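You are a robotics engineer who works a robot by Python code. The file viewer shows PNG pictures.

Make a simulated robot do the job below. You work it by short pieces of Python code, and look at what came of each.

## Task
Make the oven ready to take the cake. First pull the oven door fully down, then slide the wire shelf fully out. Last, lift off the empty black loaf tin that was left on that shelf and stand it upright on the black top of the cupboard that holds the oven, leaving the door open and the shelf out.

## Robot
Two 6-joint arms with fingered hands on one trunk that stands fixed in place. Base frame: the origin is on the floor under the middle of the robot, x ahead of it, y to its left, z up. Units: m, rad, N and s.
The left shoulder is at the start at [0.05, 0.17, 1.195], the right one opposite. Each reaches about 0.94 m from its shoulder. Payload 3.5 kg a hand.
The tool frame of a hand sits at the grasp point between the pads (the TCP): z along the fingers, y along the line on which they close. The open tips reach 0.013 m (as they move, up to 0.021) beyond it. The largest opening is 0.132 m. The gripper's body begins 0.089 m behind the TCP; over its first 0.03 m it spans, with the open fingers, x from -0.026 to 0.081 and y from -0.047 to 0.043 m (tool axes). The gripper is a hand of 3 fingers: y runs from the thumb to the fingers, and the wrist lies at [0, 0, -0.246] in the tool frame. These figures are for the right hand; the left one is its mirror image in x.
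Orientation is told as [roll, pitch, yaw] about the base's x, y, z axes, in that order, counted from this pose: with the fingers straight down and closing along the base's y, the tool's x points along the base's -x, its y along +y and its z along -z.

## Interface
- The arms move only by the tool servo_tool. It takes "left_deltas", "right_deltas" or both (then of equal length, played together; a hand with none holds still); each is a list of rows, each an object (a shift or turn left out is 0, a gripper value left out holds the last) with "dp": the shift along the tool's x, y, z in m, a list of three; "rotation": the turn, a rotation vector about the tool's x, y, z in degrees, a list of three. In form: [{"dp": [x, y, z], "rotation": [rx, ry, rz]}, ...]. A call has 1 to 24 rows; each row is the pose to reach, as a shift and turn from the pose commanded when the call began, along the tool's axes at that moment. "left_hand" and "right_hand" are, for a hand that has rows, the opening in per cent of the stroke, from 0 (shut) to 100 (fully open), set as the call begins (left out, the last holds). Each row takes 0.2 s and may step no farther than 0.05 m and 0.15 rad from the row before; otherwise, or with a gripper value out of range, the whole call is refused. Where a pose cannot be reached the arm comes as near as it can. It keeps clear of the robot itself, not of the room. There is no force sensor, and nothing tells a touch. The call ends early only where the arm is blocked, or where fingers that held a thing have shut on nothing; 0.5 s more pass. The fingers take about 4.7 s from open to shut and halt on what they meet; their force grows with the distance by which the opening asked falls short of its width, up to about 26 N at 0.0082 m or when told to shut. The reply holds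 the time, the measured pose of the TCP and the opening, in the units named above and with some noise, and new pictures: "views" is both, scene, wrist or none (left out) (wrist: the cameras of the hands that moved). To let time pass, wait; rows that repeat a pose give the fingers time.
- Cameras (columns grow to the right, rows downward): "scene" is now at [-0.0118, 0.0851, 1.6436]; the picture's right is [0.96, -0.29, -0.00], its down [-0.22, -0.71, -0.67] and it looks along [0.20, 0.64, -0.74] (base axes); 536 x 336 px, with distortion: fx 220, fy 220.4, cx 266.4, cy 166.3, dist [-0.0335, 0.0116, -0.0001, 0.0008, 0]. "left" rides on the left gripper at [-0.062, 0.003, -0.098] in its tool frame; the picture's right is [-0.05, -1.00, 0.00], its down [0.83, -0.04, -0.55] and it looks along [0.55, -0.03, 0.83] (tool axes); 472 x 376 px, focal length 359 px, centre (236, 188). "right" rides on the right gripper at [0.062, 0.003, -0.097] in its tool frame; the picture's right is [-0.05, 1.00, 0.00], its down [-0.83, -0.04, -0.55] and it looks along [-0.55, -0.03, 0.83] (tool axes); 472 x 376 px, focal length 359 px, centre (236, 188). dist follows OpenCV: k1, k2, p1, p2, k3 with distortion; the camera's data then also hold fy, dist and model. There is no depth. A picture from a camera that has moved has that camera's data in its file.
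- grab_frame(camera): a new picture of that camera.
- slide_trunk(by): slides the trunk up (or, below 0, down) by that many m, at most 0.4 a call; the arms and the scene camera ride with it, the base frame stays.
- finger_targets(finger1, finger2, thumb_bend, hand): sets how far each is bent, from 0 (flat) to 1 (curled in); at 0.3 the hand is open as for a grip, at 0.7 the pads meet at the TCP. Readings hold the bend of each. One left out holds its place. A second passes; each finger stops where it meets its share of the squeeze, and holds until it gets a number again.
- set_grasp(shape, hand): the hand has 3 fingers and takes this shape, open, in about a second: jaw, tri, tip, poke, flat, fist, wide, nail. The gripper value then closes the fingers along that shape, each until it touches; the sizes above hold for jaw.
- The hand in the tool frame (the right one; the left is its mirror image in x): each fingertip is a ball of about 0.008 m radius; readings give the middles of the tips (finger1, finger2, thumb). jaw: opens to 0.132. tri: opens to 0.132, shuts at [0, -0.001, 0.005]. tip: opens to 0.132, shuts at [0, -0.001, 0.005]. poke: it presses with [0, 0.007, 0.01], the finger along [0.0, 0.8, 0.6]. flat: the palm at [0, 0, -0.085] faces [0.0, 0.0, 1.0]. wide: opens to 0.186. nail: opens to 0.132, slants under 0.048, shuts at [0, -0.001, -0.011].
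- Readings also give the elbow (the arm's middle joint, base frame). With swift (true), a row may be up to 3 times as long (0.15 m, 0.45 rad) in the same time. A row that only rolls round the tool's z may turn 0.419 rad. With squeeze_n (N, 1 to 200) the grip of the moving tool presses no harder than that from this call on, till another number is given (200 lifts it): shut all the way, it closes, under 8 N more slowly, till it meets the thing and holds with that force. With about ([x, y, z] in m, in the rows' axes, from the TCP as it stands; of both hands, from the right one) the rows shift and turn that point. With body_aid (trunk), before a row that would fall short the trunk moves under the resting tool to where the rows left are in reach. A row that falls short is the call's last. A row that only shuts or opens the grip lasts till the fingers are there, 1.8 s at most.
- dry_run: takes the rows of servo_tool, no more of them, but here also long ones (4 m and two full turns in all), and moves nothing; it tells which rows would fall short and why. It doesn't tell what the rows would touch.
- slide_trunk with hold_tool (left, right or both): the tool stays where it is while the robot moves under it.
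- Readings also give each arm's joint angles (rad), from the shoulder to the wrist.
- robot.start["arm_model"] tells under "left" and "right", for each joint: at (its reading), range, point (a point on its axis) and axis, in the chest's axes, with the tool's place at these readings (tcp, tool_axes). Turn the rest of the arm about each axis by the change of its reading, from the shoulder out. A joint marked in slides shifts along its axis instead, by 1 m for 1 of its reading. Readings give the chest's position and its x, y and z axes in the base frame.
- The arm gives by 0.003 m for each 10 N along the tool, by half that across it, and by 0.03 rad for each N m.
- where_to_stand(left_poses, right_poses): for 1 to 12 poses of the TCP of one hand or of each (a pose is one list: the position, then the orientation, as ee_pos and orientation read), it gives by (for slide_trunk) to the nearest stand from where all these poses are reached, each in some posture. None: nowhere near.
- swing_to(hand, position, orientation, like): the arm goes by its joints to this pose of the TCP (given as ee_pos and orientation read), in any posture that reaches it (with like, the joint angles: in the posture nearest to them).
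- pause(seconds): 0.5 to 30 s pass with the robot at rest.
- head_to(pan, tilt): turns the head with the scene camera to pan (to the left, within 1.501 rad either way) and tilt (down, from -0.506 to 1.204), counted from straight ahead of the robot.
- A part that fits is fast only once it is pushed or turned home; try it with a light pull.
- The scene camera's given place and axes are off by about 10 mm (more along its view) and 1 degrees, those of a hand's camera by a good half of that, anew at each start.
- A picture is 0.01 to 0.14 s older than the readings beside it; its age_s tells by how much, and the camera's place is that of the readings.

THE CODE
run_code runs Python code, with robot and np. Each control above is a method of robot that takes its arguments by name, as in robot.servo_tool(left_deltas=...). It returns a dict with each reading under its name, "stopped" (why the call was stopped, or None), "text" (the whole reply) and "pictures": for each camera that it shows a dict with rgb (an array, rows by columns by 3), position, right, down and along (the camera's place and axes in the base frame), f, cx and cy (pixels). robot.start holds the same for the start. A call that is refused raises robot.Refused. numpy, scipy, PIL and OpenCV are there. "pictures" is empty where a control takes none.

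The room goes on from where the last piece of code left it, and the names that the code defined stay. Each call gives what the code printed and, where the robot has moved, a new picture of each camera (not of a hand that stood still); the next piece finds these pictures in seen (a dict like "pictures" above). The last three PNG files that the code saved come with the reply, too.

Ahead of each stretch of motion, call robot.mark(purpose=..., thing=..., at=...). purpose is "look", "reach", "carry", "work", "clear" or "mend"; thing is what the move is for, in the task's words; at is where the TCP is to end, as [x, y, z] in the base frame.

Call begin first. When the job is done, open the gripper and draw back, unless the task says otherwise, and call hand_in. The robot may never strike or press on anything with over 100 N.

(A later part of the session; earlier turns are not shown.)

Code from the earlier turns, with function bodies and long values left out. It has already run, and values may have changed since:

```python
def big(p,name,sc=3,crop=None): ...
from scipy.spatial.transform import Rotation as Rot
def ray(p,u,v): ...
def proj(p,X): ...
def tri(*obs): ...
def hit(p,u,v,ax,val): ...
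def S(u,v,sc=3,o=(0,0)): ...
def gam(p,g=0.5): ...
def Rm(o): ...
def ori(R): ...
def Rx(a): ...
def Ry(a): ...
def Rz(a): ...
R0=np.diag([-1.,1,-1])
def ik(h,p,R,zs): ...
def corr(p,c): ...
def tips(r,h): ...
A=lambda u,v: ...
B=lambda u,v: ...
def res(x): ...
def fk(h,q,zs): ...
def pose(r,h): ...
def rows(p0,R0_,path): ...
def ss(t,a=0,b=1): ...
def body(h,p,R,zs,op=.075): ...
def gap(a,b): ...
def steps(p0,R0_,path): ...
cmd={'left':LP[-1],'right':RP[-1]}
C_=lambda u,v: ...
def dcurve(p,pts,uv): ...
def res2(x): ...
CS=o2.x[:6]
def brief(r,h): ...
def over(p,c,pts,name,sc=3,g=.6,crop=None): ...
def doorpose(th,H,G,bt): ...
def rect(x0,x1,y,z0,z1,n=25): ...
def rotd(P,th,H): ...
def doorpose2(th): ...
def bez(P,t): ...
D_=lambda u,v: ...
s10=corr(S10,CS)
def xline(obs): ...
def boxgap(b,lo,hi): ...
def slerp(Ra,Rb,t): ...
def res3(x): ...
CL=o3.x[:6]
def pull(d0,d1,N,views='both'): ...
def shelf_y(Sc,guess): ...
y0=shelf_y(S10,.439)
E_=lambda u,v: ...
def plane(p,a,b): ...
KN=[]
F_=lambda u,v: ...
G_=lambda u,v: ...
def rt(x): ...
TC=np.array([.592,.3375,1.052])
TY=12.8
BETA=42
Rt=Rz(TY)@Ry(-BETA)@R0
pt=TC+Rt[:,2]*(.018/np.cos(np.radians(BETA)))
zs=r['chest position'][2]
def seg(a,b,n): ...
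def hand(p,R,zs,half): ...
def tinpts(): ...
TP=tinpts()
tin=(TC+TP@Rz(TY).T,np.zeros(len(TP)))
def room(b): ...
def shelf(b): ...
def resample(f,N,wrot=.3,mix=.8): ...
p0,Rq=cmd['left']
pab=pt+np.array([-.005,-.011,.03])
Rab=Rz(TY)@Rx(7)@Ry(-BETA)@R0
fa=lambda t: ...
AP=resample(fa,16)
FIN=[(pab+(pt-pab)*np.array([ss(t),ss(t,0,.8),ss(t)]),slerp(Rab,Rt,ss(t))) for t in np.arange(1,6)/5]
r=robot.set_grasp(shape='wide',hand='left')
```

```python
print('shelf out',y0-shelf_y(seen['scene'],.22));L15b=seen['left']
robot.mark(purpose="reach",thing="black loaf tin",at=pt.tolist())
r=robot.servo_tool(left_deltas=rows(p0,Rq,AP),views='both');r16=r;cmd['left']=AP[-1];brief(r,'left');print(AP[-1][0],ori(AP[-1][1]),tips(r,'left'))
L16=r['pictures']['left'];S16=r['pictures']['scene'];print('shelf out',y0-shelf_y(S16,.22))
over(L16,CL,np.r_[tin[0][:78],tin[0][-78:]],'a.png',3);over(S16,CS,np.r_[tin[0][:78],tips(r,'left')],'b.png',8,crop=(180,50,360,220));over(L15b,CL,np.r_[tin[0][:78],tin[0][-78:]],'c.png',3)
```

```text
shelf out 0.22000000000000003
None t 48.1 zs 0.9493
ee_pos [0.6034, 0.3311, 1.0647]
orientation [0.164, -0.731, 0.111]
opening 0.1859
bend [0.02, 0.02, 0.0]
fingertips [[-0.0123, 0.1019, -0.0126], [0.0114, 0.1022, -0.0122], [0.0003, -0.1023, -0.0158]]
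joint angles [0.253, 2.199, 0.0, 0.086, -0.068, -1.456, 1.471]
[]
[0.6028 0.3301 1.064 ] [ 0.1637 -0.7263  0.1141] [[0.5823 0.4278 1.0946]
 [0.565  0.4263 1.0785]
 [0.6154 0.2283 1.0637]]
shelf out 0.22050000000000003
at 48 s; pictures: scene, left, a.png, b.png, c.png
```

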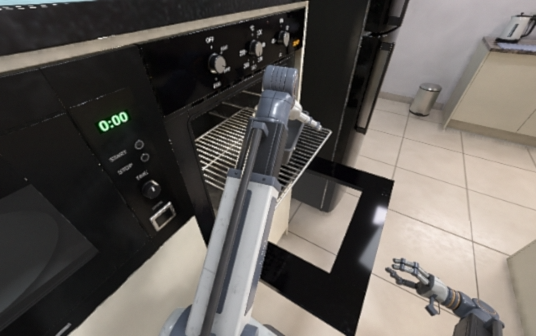

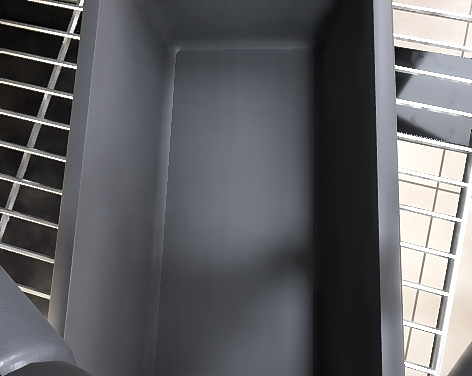

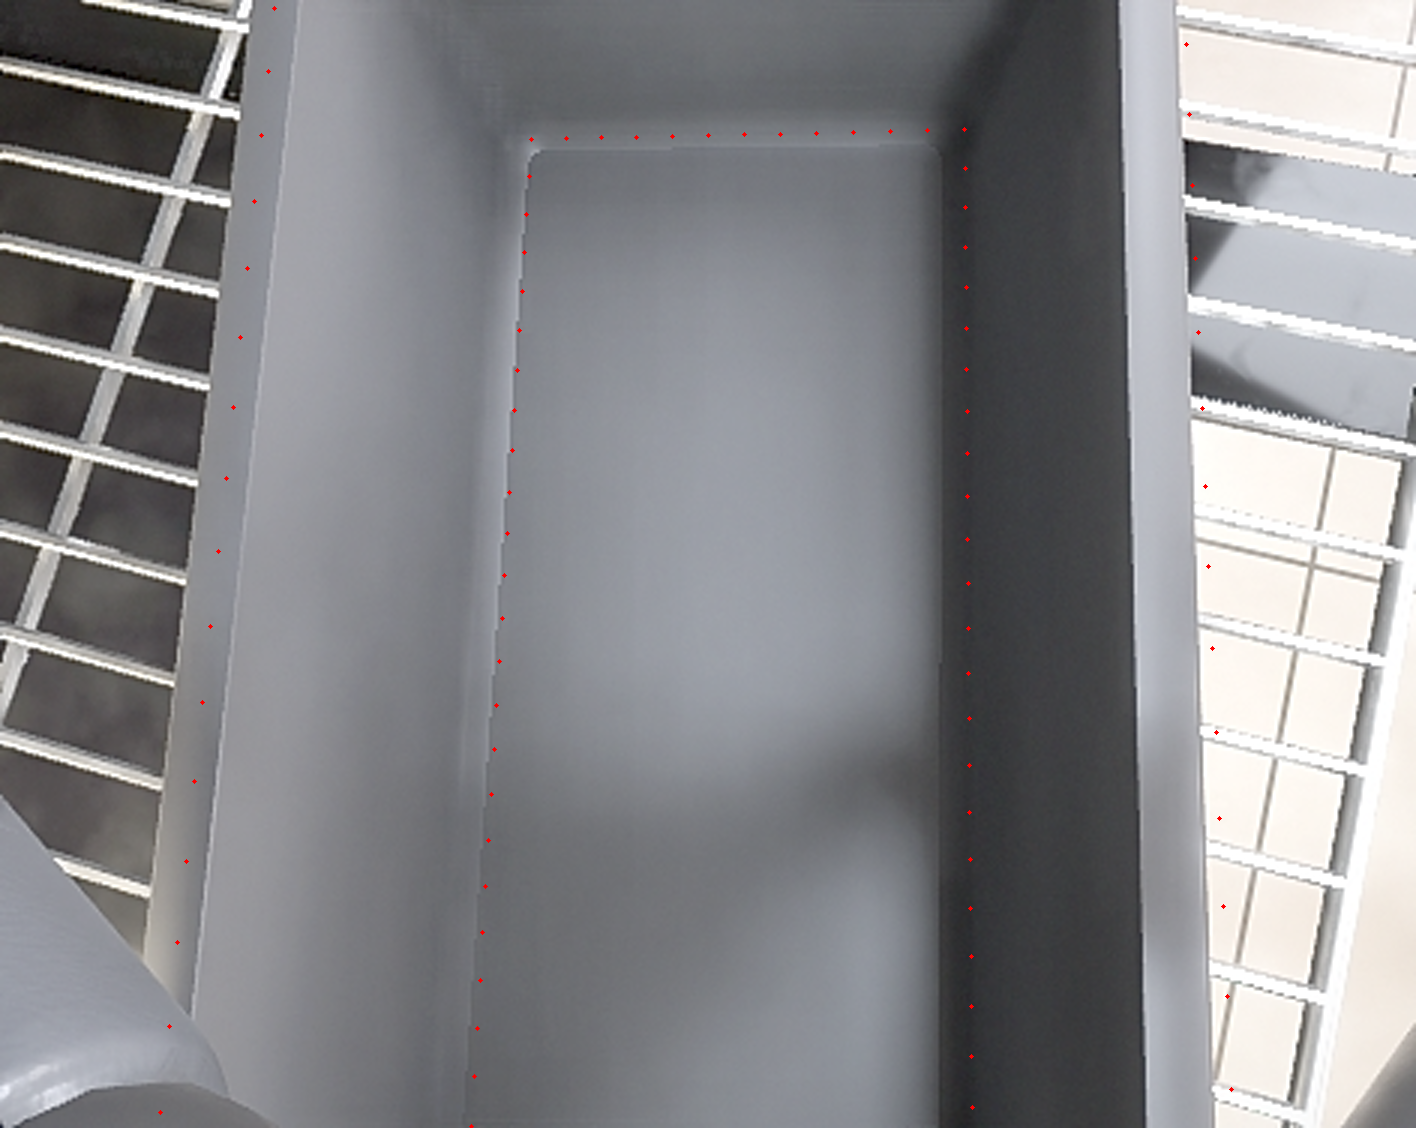

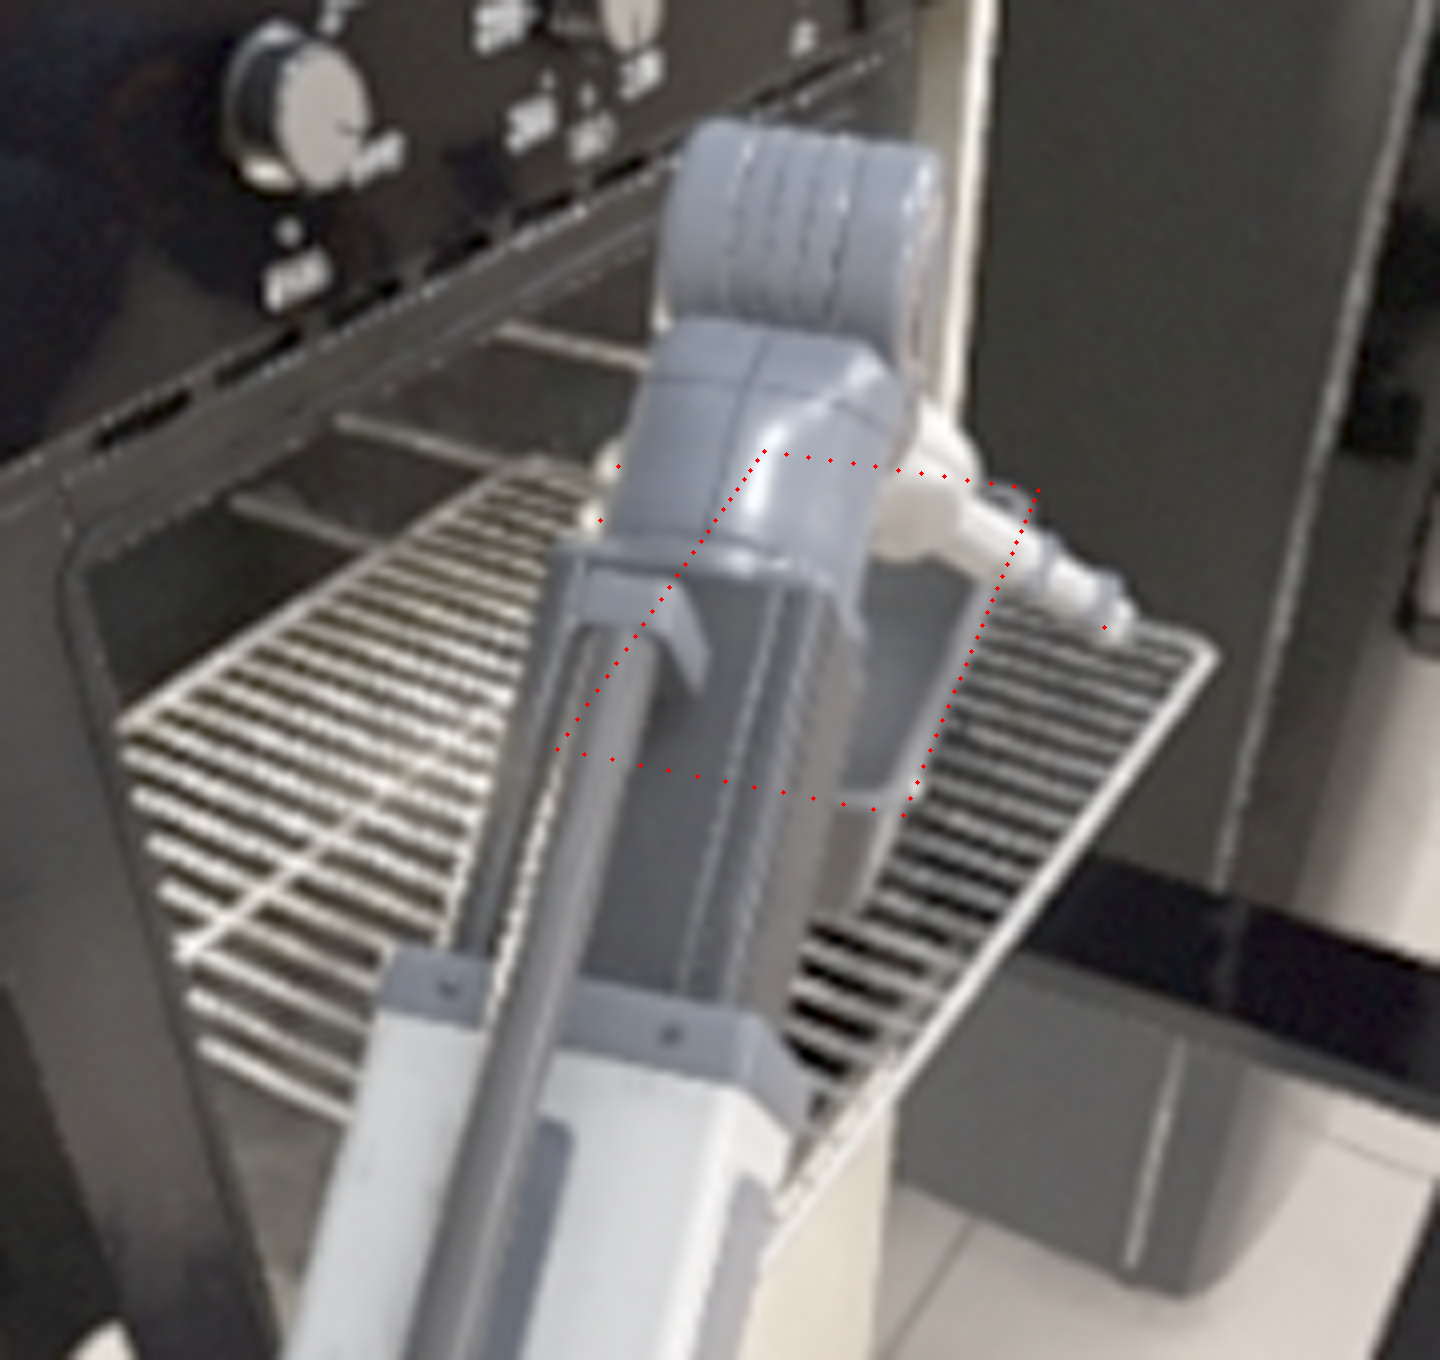

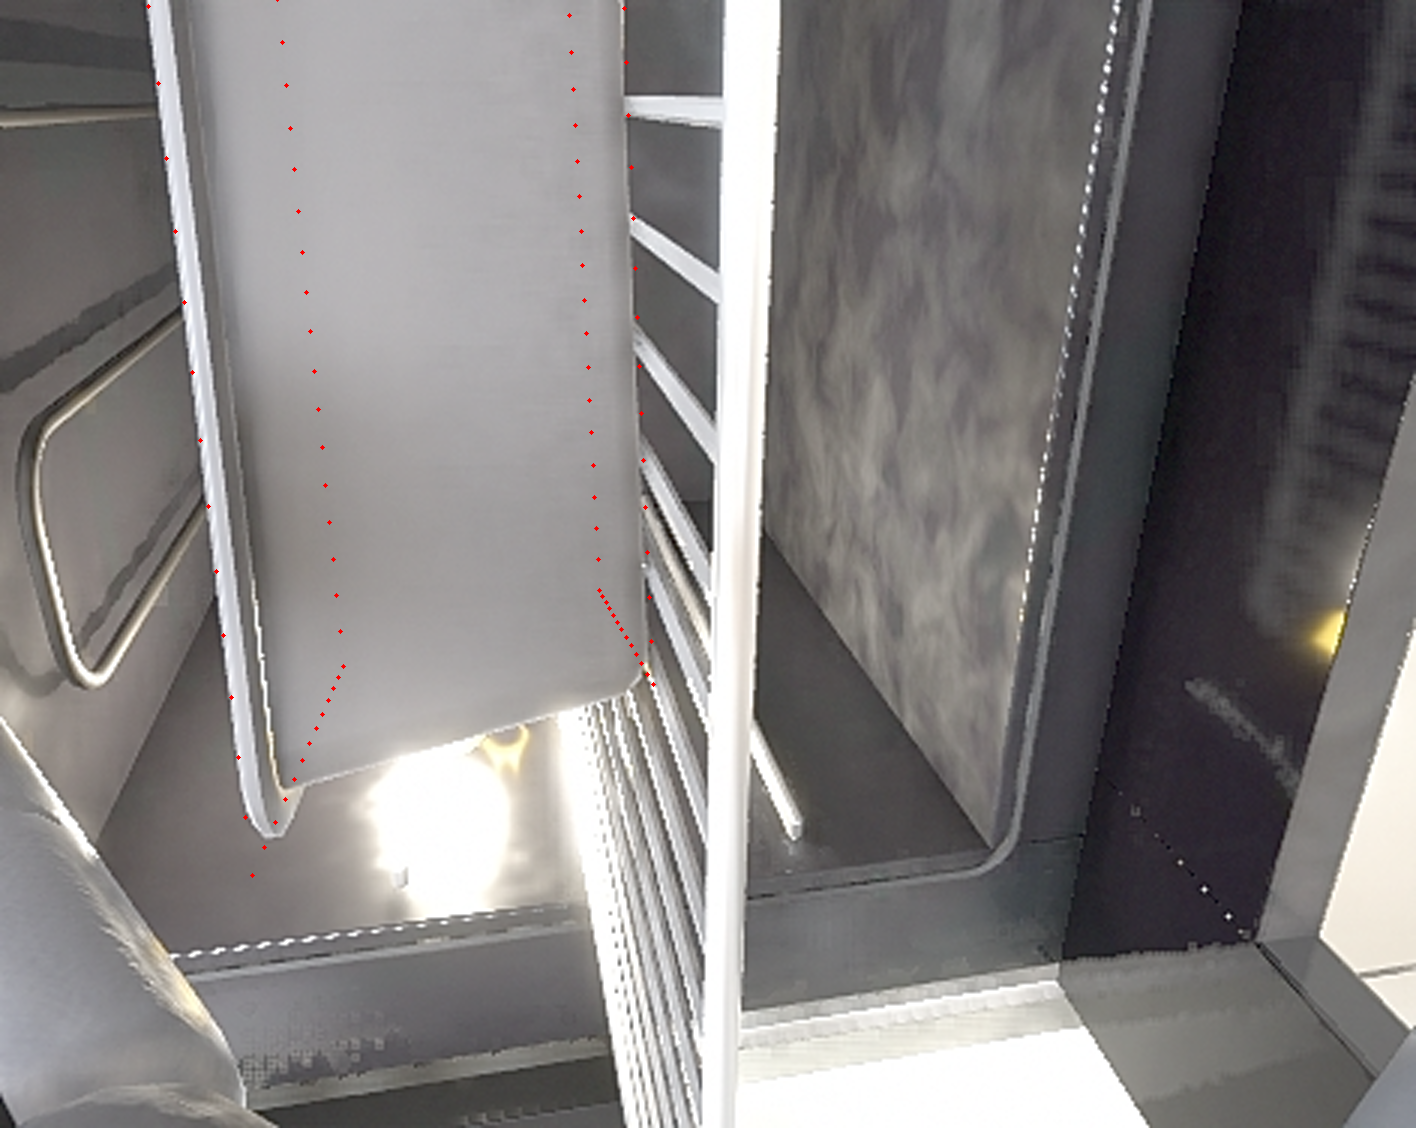

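```python
TC=TC+[.0015,.0025,0];tin=(TC+TP@Rz(TY).T,np.zeros(len(TP)))
pt=TC+Rt[:,2]*(.02/np.cos(np.radians(BETA)))
FIN=[(pab+(pt-pab)*np.array([ss(t),ss(t,0,.8),ss(t)]),slerp(Rab,Rt,ss(t))) for t in np.arange(1,6)/5]
r=robot.servo_tool(left_deltas=rows(*cmd['left'],FIN),left_hand=86);cmd['left']=FIN[-1];brief(r,'left')
assert r['stopped'] is None and np.linalg.norm(pose(r,'left')[0]-pt)<.004
r=robot.servo_tool(left_deltas=[{'dp':[0,0,0]}],left_hand=0,squeeze_n=22,views='both');r17=r;brief(r,'left');print(pt,tips(r,'left'))
L17=r['pictures']['left'];S17=r['pictures']['scene']
over(L17,CL,np.r_[tin[0][:78],tin[0][-78:]],'a.png',3);over(S17,CS,np.r_[tin[0][:78],tips(r,'left')],'b.png',8,crop=(180,50,360,220))
```

```text
None t 49.6 zs 0.9491
ee_pos [0.6109, 0.3422, 1.0327]
orientation [0.003, -0.735, 0.216]
opening 0.1544
bend [0.17, 0.16, 0.11]
fingertips [[-0.0122, 0.0881, -0.0028], [0.0117, 0.0897, -0.0028], [0.0001, -0.0901, -0.0051]]
joint angles [0.332, 2.136, 0.0, 0.079, 0.073, -1.403, 1.475]
[]
None t 51.1 zs 0.9491
ee_pos [0.6098, 0.3432, 1.0334]
orientation [0.001, -0.735, 0.218]
opening 0.1481
bend [0.28, 0.2, 0.22]
fingertips [[-0.0112, 0.0768, 0.0042], [0.0116, 0.0849, -0.0022], [-0.0001, -0.0818, 0.001]]
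joint angles [0.332, 2.136, 0.0, 0.079, 0.073, -1.405, 1.475]
[]
[0.6111 0.344  1.032 ] [[0.604  0.4206 1.0379]
 [0.5815 0.4239 1.0273]
 [0.6283 0.2635 1.0327]]
at 51 s; pictures: scene, left, a.png, b.png
```

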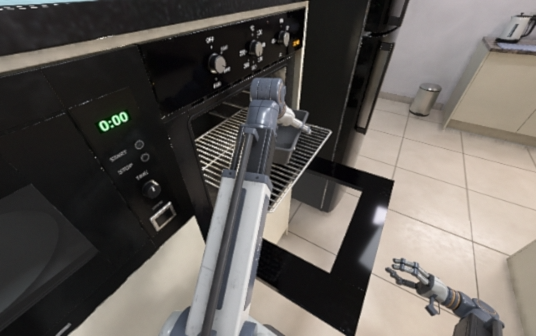

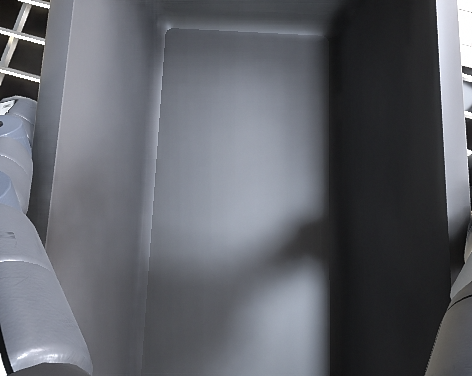

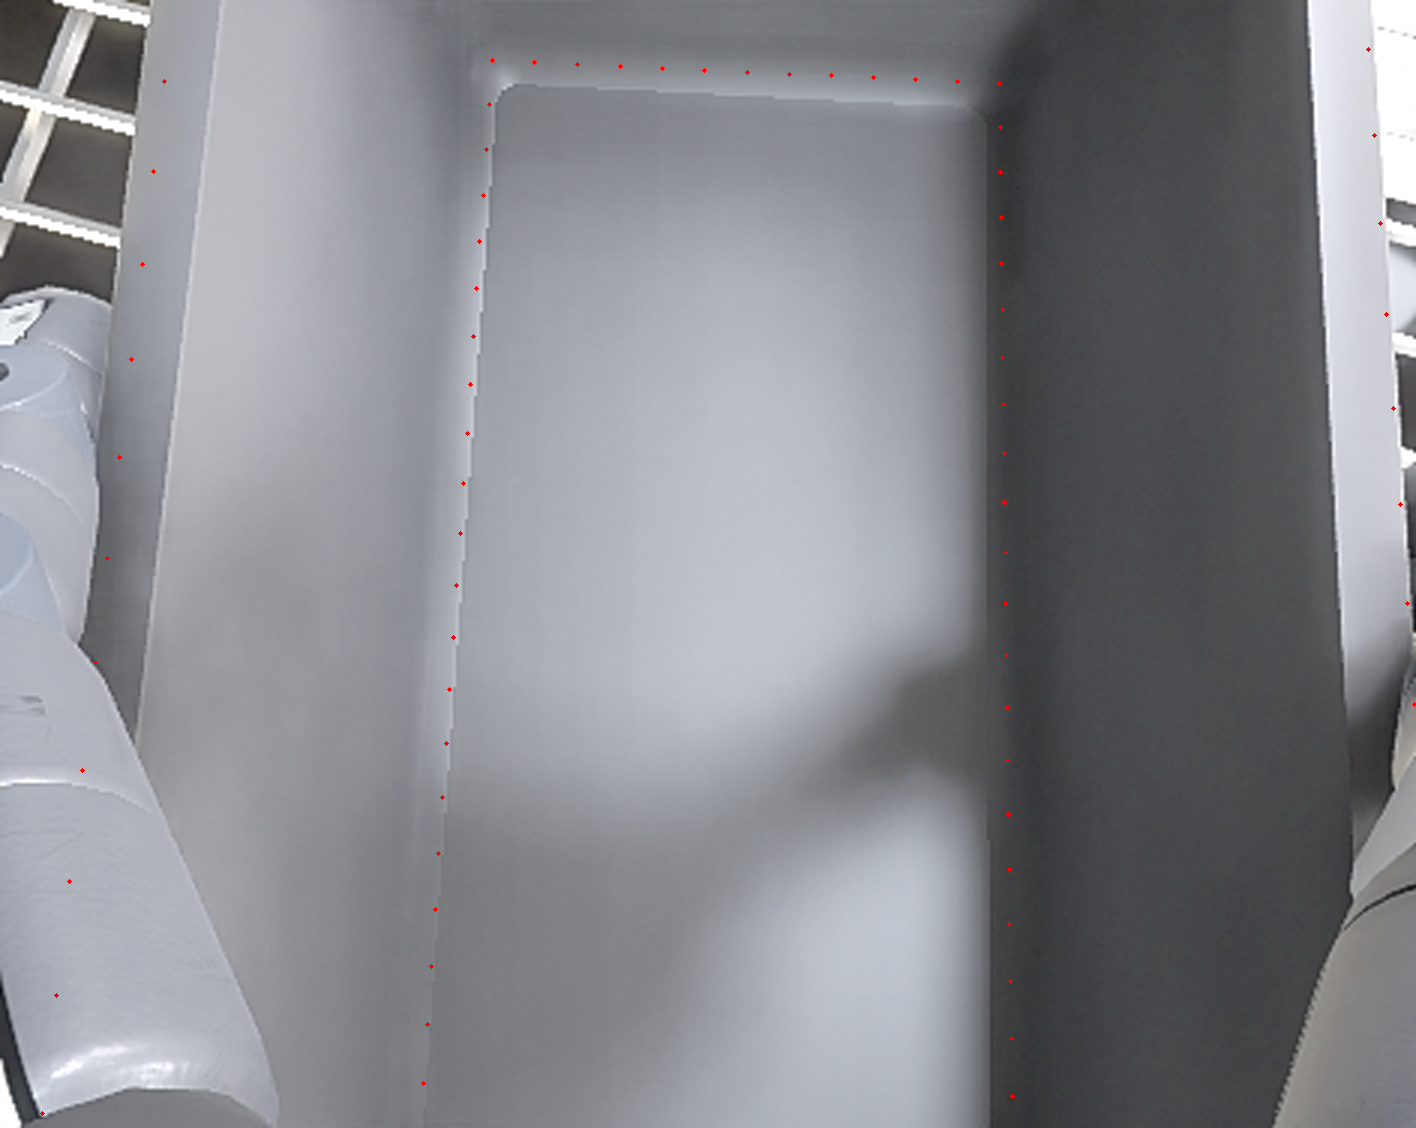

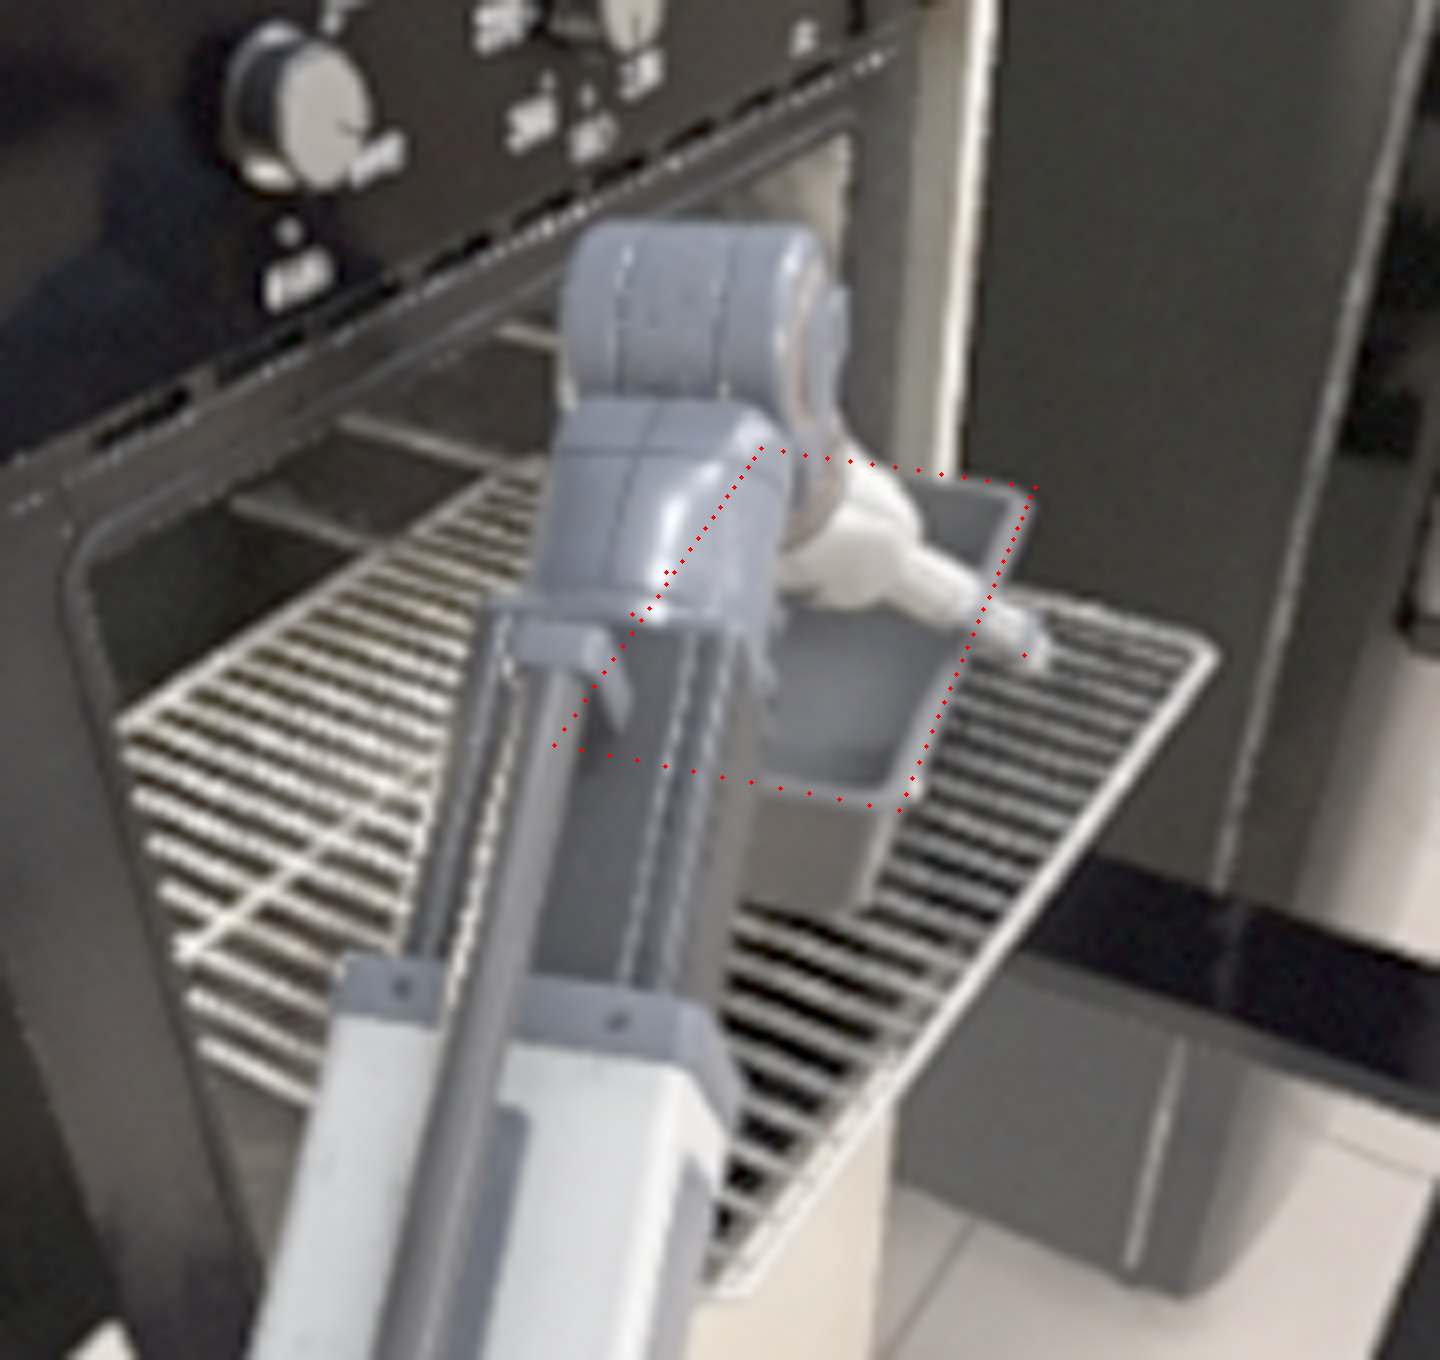

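```python
pg_,Rg_=pose(r,'left');TL=(tin[0]-pg_)@Rg_
def held(p,R): return (p+TL@R.T,np.zeros(len(TL)))
pA=pt+[.004,-.02,.03];pB=np.array([.665,.235,1.215])
fA=lambda t:(bez([pt,pt+[0,0,.02],pA],t),Rt);fB=lambda t:(bez([pA,pA+[.015,-.08,.04],pB-[.01,0,.08],pB],t),Rt)
PA=resample(fA,5);PB=resample(fB,12)
ZT=1.224;pC=pB+[0,0,ZT-zs]
Rp=Rz(66)@Ry(-BETA)@R0;wp=np.array([.44,.44,0]);pp=wp+.246*Rp[:,2];pp[2]=1.401+(pg_[2]-.9815);print(pp)
wC=pC-.246*Rt[:,2]
def fD(t):
    R=Rz(TY+(66-TY)*t)@Ry(-BETA)@R0;w=bez([wC,[.50,.33,wC[2]],[wp[0],wp[1],wC[2]-.012]],t);return w+.246*R[:,2],R
PD=resample(fD,18)
for z,PP in((zs,PA+PB),(ZT,PD+[(pp,Rp)])):
  for a in PP: print(a[0],ik('left',*a,z),round(room(hand(*a,z,.085)),3),round(room(held(*a)),3))
print(min(min(room(hand(pB+[0,0,d],Rt,zs+d,.085)),room(held(pB+[0,0,d],Rt))) for d in np.linspace(0,ZT-zs,20)))
print(robot.dry_run(left_deltas=rows(*cmd['left'],PA+PB))['text'])
print(robot.where_to_stand(left_poses=[np.r_[a[0],ori(a[1])].tolist() for a in PD[::3]+[PD[-1],(pp,Rp)]])['text'])
robot.mark(purpose="carry",thing="black loaf tin",at=pp.tolist())
r=robot.servo_tool(left_deltas=rows(*cmd['left'],PA),views='both');r18=r;cmd['left']=PA[-1];brief(r,'left')
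def show(r,crop=(180,20,400,220),sc=6):
    t=held(*pose(r,'left'))[0];t=np.r_[t[:78],t[-78:]]
    over(r['pictures']['left'],CL,t,'a.png',3);over(r['pictures']['scene'],CS,t,'b.png',sc,crop=crop)
show(r)
```

```text
[0.507  0.5904 1.4529]
[0.6111 0.3437 1.0367] [18.9085 32.5069  0.5021 -4.1377 80.693   5.2175] 0.045 0.042
[0.6116 0.3412 1.0455] [18.5693 33.3645  0.5066 -3.8994 81.5285  4.8693] 0.044 0.042
[0.6128 0.3352 1.0541] [17.7415 34.2181  0.5108 -3.334  82.337   4.1214] 0.039 0.042
[0.6142 0.3281 1.0597] [16.762  34.7808  0.5134 -2.6707 82.8567  3.2788] 0.037 0.042
[0.6151 0.324  1.062 ] [16.1987 35.0126  0.5144 -2.2902 83.0682  2.8036] 0.037 0.043
[0.6162 0.3183 1.0649] [15.418  35.305   0.5156 -1.7633 83.3378  2.1508] 0.038 0.043
[0.6184 0.308  1.0704] [13.9781 35.8356  0.5185 -0.7929 83.8423  0.9606] 0.04 0.044
[0.6219 0.2943 1.0786] [12.0479 36.54    0.5236  0.5055 84.5427 -0.607 ] 0.048 0.049
[0.6269 0.2787 1.0896] [ 9.8466 37.3661  0.5317  1.9821 85.4067 -2.3545] 0.058 0.058
[0.6334 0.2634 1.1038] [ 7.6697 38.2899  0.5436  3.4371 86.4106 -4.0326] 0.068 0.069
[0.641  0.2507 1.1213] [ 5.8675 39.3145  0.5593  4.6368 87.5315 -5.3633] 0.074 0.079
[0.6485 0.2423 1.1412] [ 4.6747 40.4266  0.5773  5.4282 88.7197 -6.1781] 0.078 0.085
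[0.6548 0.2378 1.1617] [ 4.0387 41.5594  0.5952  5.8498 89.8941 -6.5445] 0.077 0.083
[0.6593 0.2359 1.1807] [ 3.7513 42.6194  0.6112  6.0417 90.9705 -6.6468] 0.073 0.077
[0.6623 0.2352 1.1968] [ 3.6386 43.5188  0.6243  6.119  91.8736 -6.6334] 0.065 0.075
[0.6642 0.235  1.2086] [ 3.6015 44.1814  0.6338  6.1464 92.5353 -6.5892] 0.059 0.071
[0.665 0.235 1.215] [ 3.5922 44.5393  0.6389  6.1544 92.8918 -6.5575] 0.055 0.068
[0.6642 0.2422 1.4893] [ 4.1691 44.5304  0.639   6.3886 92.9104 -6.8082] 0.093 0.088
[0.6627 0.2545 1.4893] [ 5.1611 44.5123  0.6392  6.7952 92.9425 -7.2441] 0.086 0.075
[0.6602 0.2713 1.4892] [ 6.5145 44.4821  0.6394  7.358  92.9869 -7.8485] 0.078 0.058
[0.6566 0.2919 1.4891] [ 8.1752 44.4363  0.6397  8.0609 93.0431 -8.6057] 0.072 0.042
[0.6515 0.3156 1.4888] [10.0894 44.3719  0.6401  8.8873 93.111  -9.4995] 0.069 0.035
[0.6449 0.3415 1.4885] [ 12.2039  44.2871   0.6405   9.8193  93.1916 -10.5124] 0.069 0.035
[0.6366 0.369  1.4879] [ 14.4662  44.1809   0.641   10.8369  93.2861 -11.6249] 0.068 0.034
[0.6265 0.3973 1.4873] [ 16.8246  44.0538   0.6415  11.9179  93.3955 -12.815 ] 0.068 0.034
[0.6148 0.4257 1.4864] [ 19.2284  43.9077   0.642   13.0378  93.5205 -14.0577] 0.067 0.033
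[0.6017 0.4534 1.4854] [ 21.6278  43.7459   0.6425  14.1704  93.6601 -15.3253] 0.066 0.032
[0.5876 0.4799 1.4843] [ 23.9732  43.5726   0.6429  15.2879  93.8122 -16.588 ] 0.065 0.031
[0.5728 0.5045 1.4831] [ 26.2155  43.3933   0.6432  16.3623  93.9725 -17.814 ] 0.064 0.029
[0.558  0.5268 1.4818] [ 28.3051  43.2143   0.6436  17.3657  94.1353 -18.9707] 0.06 0.028
[0.5438 0.5463 1.4806] [ 30.1922  43.0428   0.6438  18.2712  94.2931 -20.025 ] 0.053 0.027
[0.5309 0.5627 1.4795] [ 31.826   42.8868   0.644   19.0531  94.438  -20.9441] 0.047 0.026
[0.52   0.5757 1.4785] [ 33.1556  42.7546   0.6442  19.6869  94.5613 -21.6956] 0.043 0.025
[0.5118 0.585  1.4777] [ 34.1293  42.6548   0.6443  20.1493  94.6545 -22.2475] 0.039 0.024
[0.507  0.5904 1.4773] [ 34.6952  42.5957   0.6444  20.4171  94.7098 -22.5688] 0.037 0.024
[0.507  0.5904 1.4529] [ 34.6952  40.957    0.6281  20.3778  93.1738 -23.1413] 0.03 0.0
0.04415440378277471
every row is in reach
left fingertips at the last pose, as now bent (base frame): [[0.658, 0.313, 1.22], [0.635, 0.316, 1.208], [0.682, 0.155, 1.215]]
by: None
stopped in row 5 (left hand): the held thing left the tool; the commanded pose is now the measured one t 52.2 zs 0.949
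ee_pos [0.6151, 0.3282, 1.0596]
orientation [0.003, -0.735, 0.216]
opening 0.1328
bend [0.35, 0.27, 0.31]
fingertips [[-0.0122, 0.0657, 0.0075], [0.0119, 0.078, 0.0019], [-0.0007, -0.0713, 0.0052]]
joint angles [0.291, 2.182, 0.0, 0.093, 0.045, -1.447, 1.51]
['stopped in row 5 (left hand): the held thing left the tool; the commanded pose is now the measured one']
at 52 s; pictures: scene, left, a.png, b.png
```

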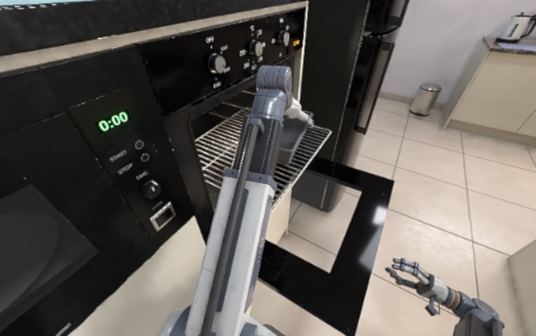

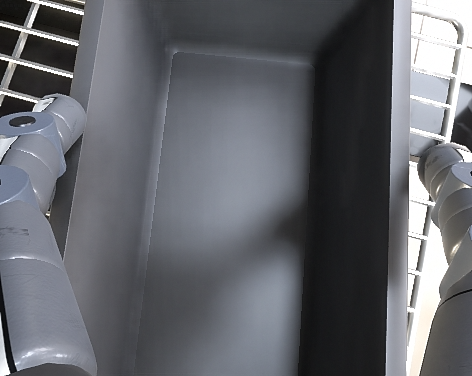

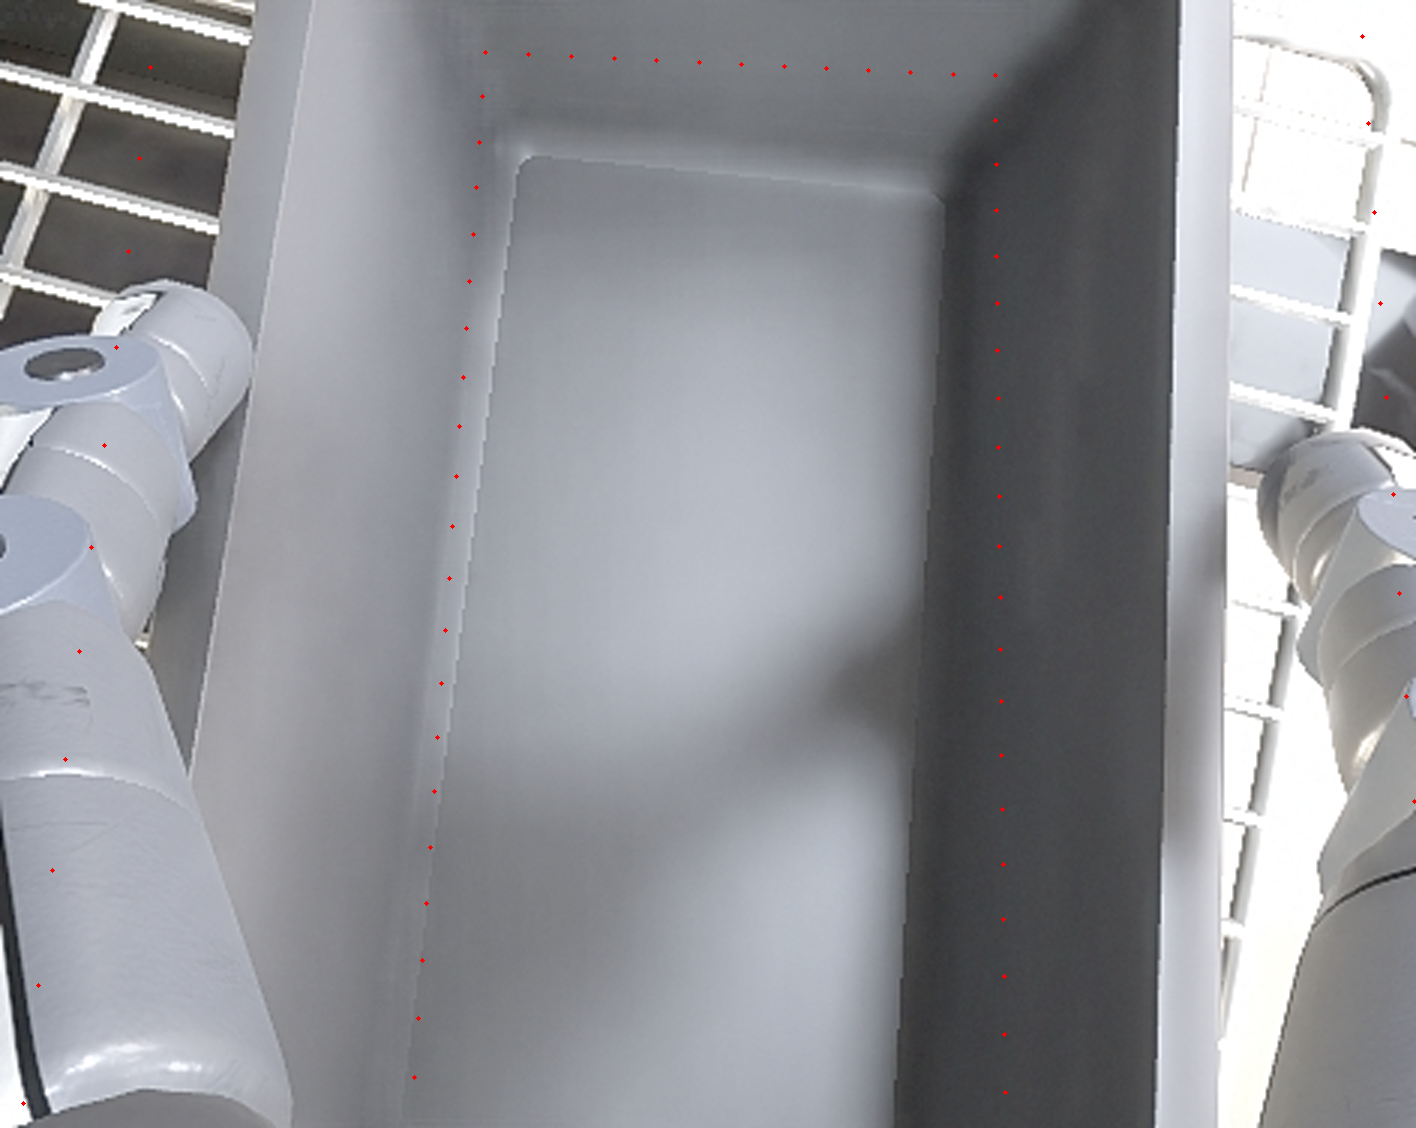

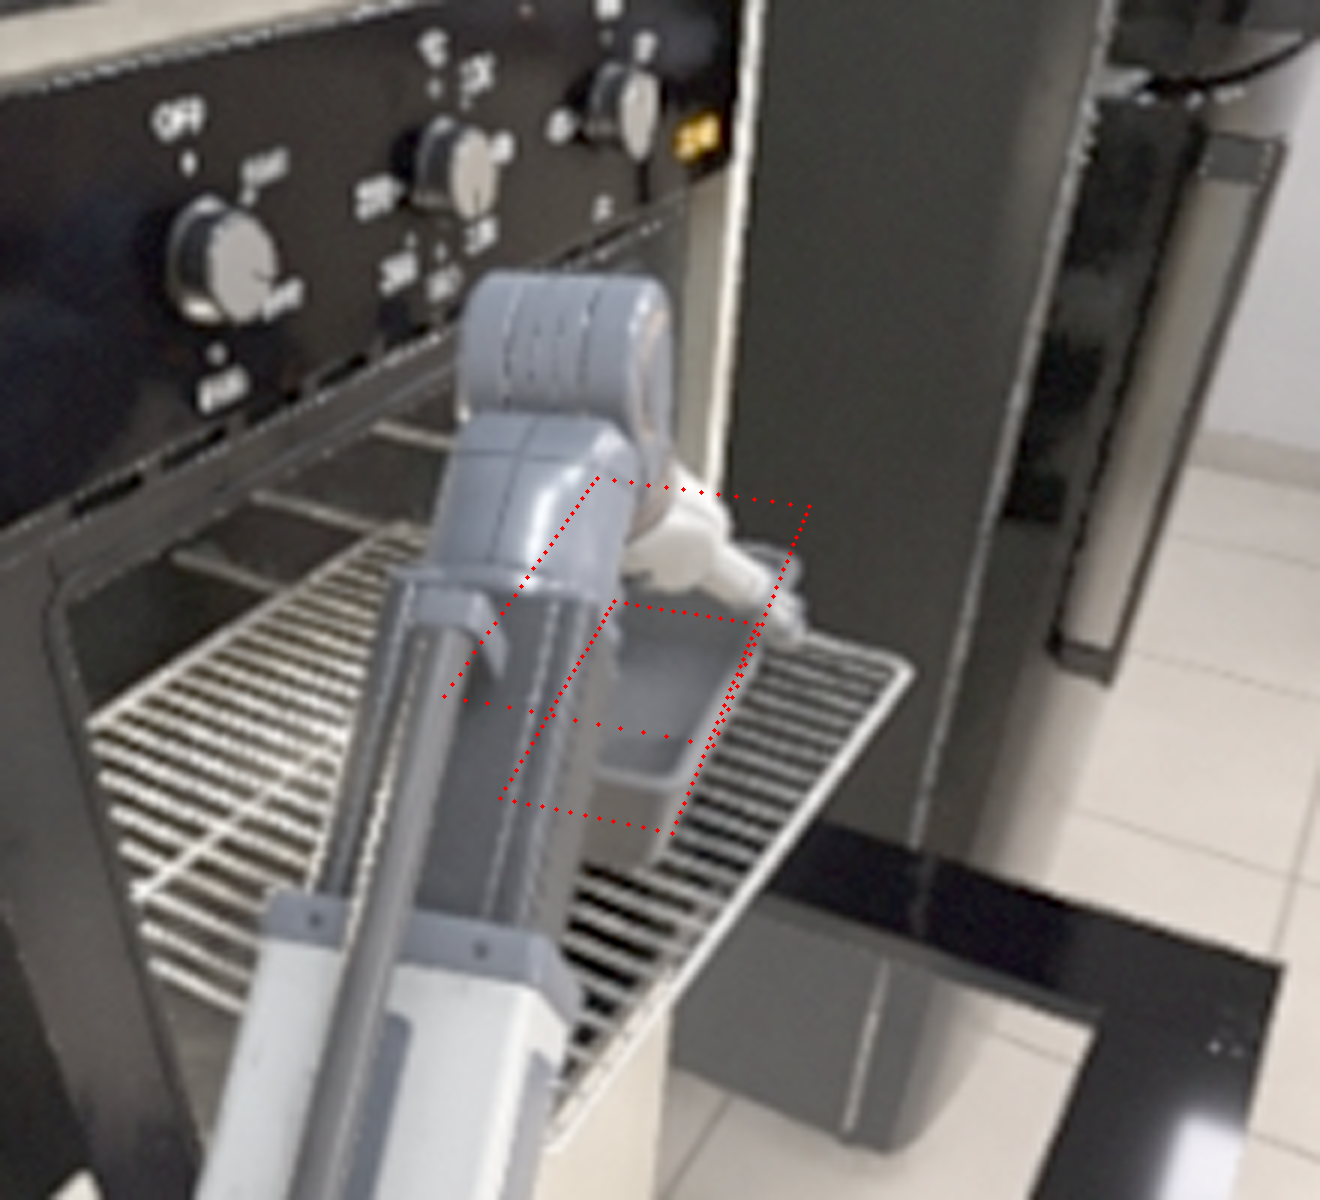

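```python
r=robot.grab_frame(camera='left');L19=r['pictures']['left'];print(r['text']);S19=robot.grab_frame(camera='scene')['pictures']['scene']
print('shelf out',y0-shelf_y(S19,.22))
big(gam(L19,.6),'a.png',3)
def wts(*P): return robot.where_to_stand(left_poses=[np.r_[a[0],ori(a[1])].tolist() for a in P])['text']
for a in(PD[0],PD[9],PD[-1],(pp,Rp)): print(a[0],ik('left',*a,ZT),wts(a))
for yaw,ph,be,p in[(12,22,42,[.66,.17,1.49]),(12,22,42,[.66,.17,1.47]),(12,22,42,[.64,.46,1.48]),(12,22,42,[.64,.46,1.45]),(20,22,42,[.60,.48,1.45]),(20,22,42,[.60,.48,1.48]),(12,22,42,[.64,.3,1.40])]:
    a=(np.array(p),Rz(yaw)@Rx(ph)@Ry(-be)@R0);print(p,ik('left',*a,ZT),wts(a))
```

```text
taken
shelf out 0.22050000000000003
[0.6642 0.2422 1.4893] [ 4.1691 44.5304  0.639   6.3886 92.9104 -6.8082] by: None
[0.6017 0.4534 1.4854] [ 21.6278  43.7459   0.6425  14.1704  93.6601 -15.3253] by: None
[0.507  0.5904 1.4773] [ 34.6952  42.5957   0.6444  20.4171  94.7098 -22.5688] by: None
[0.507  0.5904 1.4529] [ 34.6952  40.957    0.6281  20.3778  93.1738 -23.1413] by: None
[0.66, 0.17, 1.49] [-12.3248  42.5667   0.6438  32.1435  95.8249  -1.6056] by: None
[0.66, 0.17, 1.47] [-12.3248  41.2279   0.6304  32.078   94.6909  -2.3202] by: None
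[0.64, 0.46, 1.48] [23.0712 41.4516  0.6428  8.3451 85.634  22.4913] by: None
[0.64, 0.46, 1.45] [23.0712 39.3843  0.6233  8.3735 83.5886 22.1894] by: None
[0.6, 0.48, 1.45] [24.3316 40.7154  0.6063 13.1586 85.8593 17.3504] by: 0.2
[0.6, 0.48, 1.48] [24.3316 42.796   0.6263 13.1327 87.8855 17.8243] by: None
[0.64, 0.3, 1.4] [ 3.7164 37.8783  0.5627 21.8851 86.1048  7.1723] by: 0.2
at 52 s; pictures: scene, left, a.png
```

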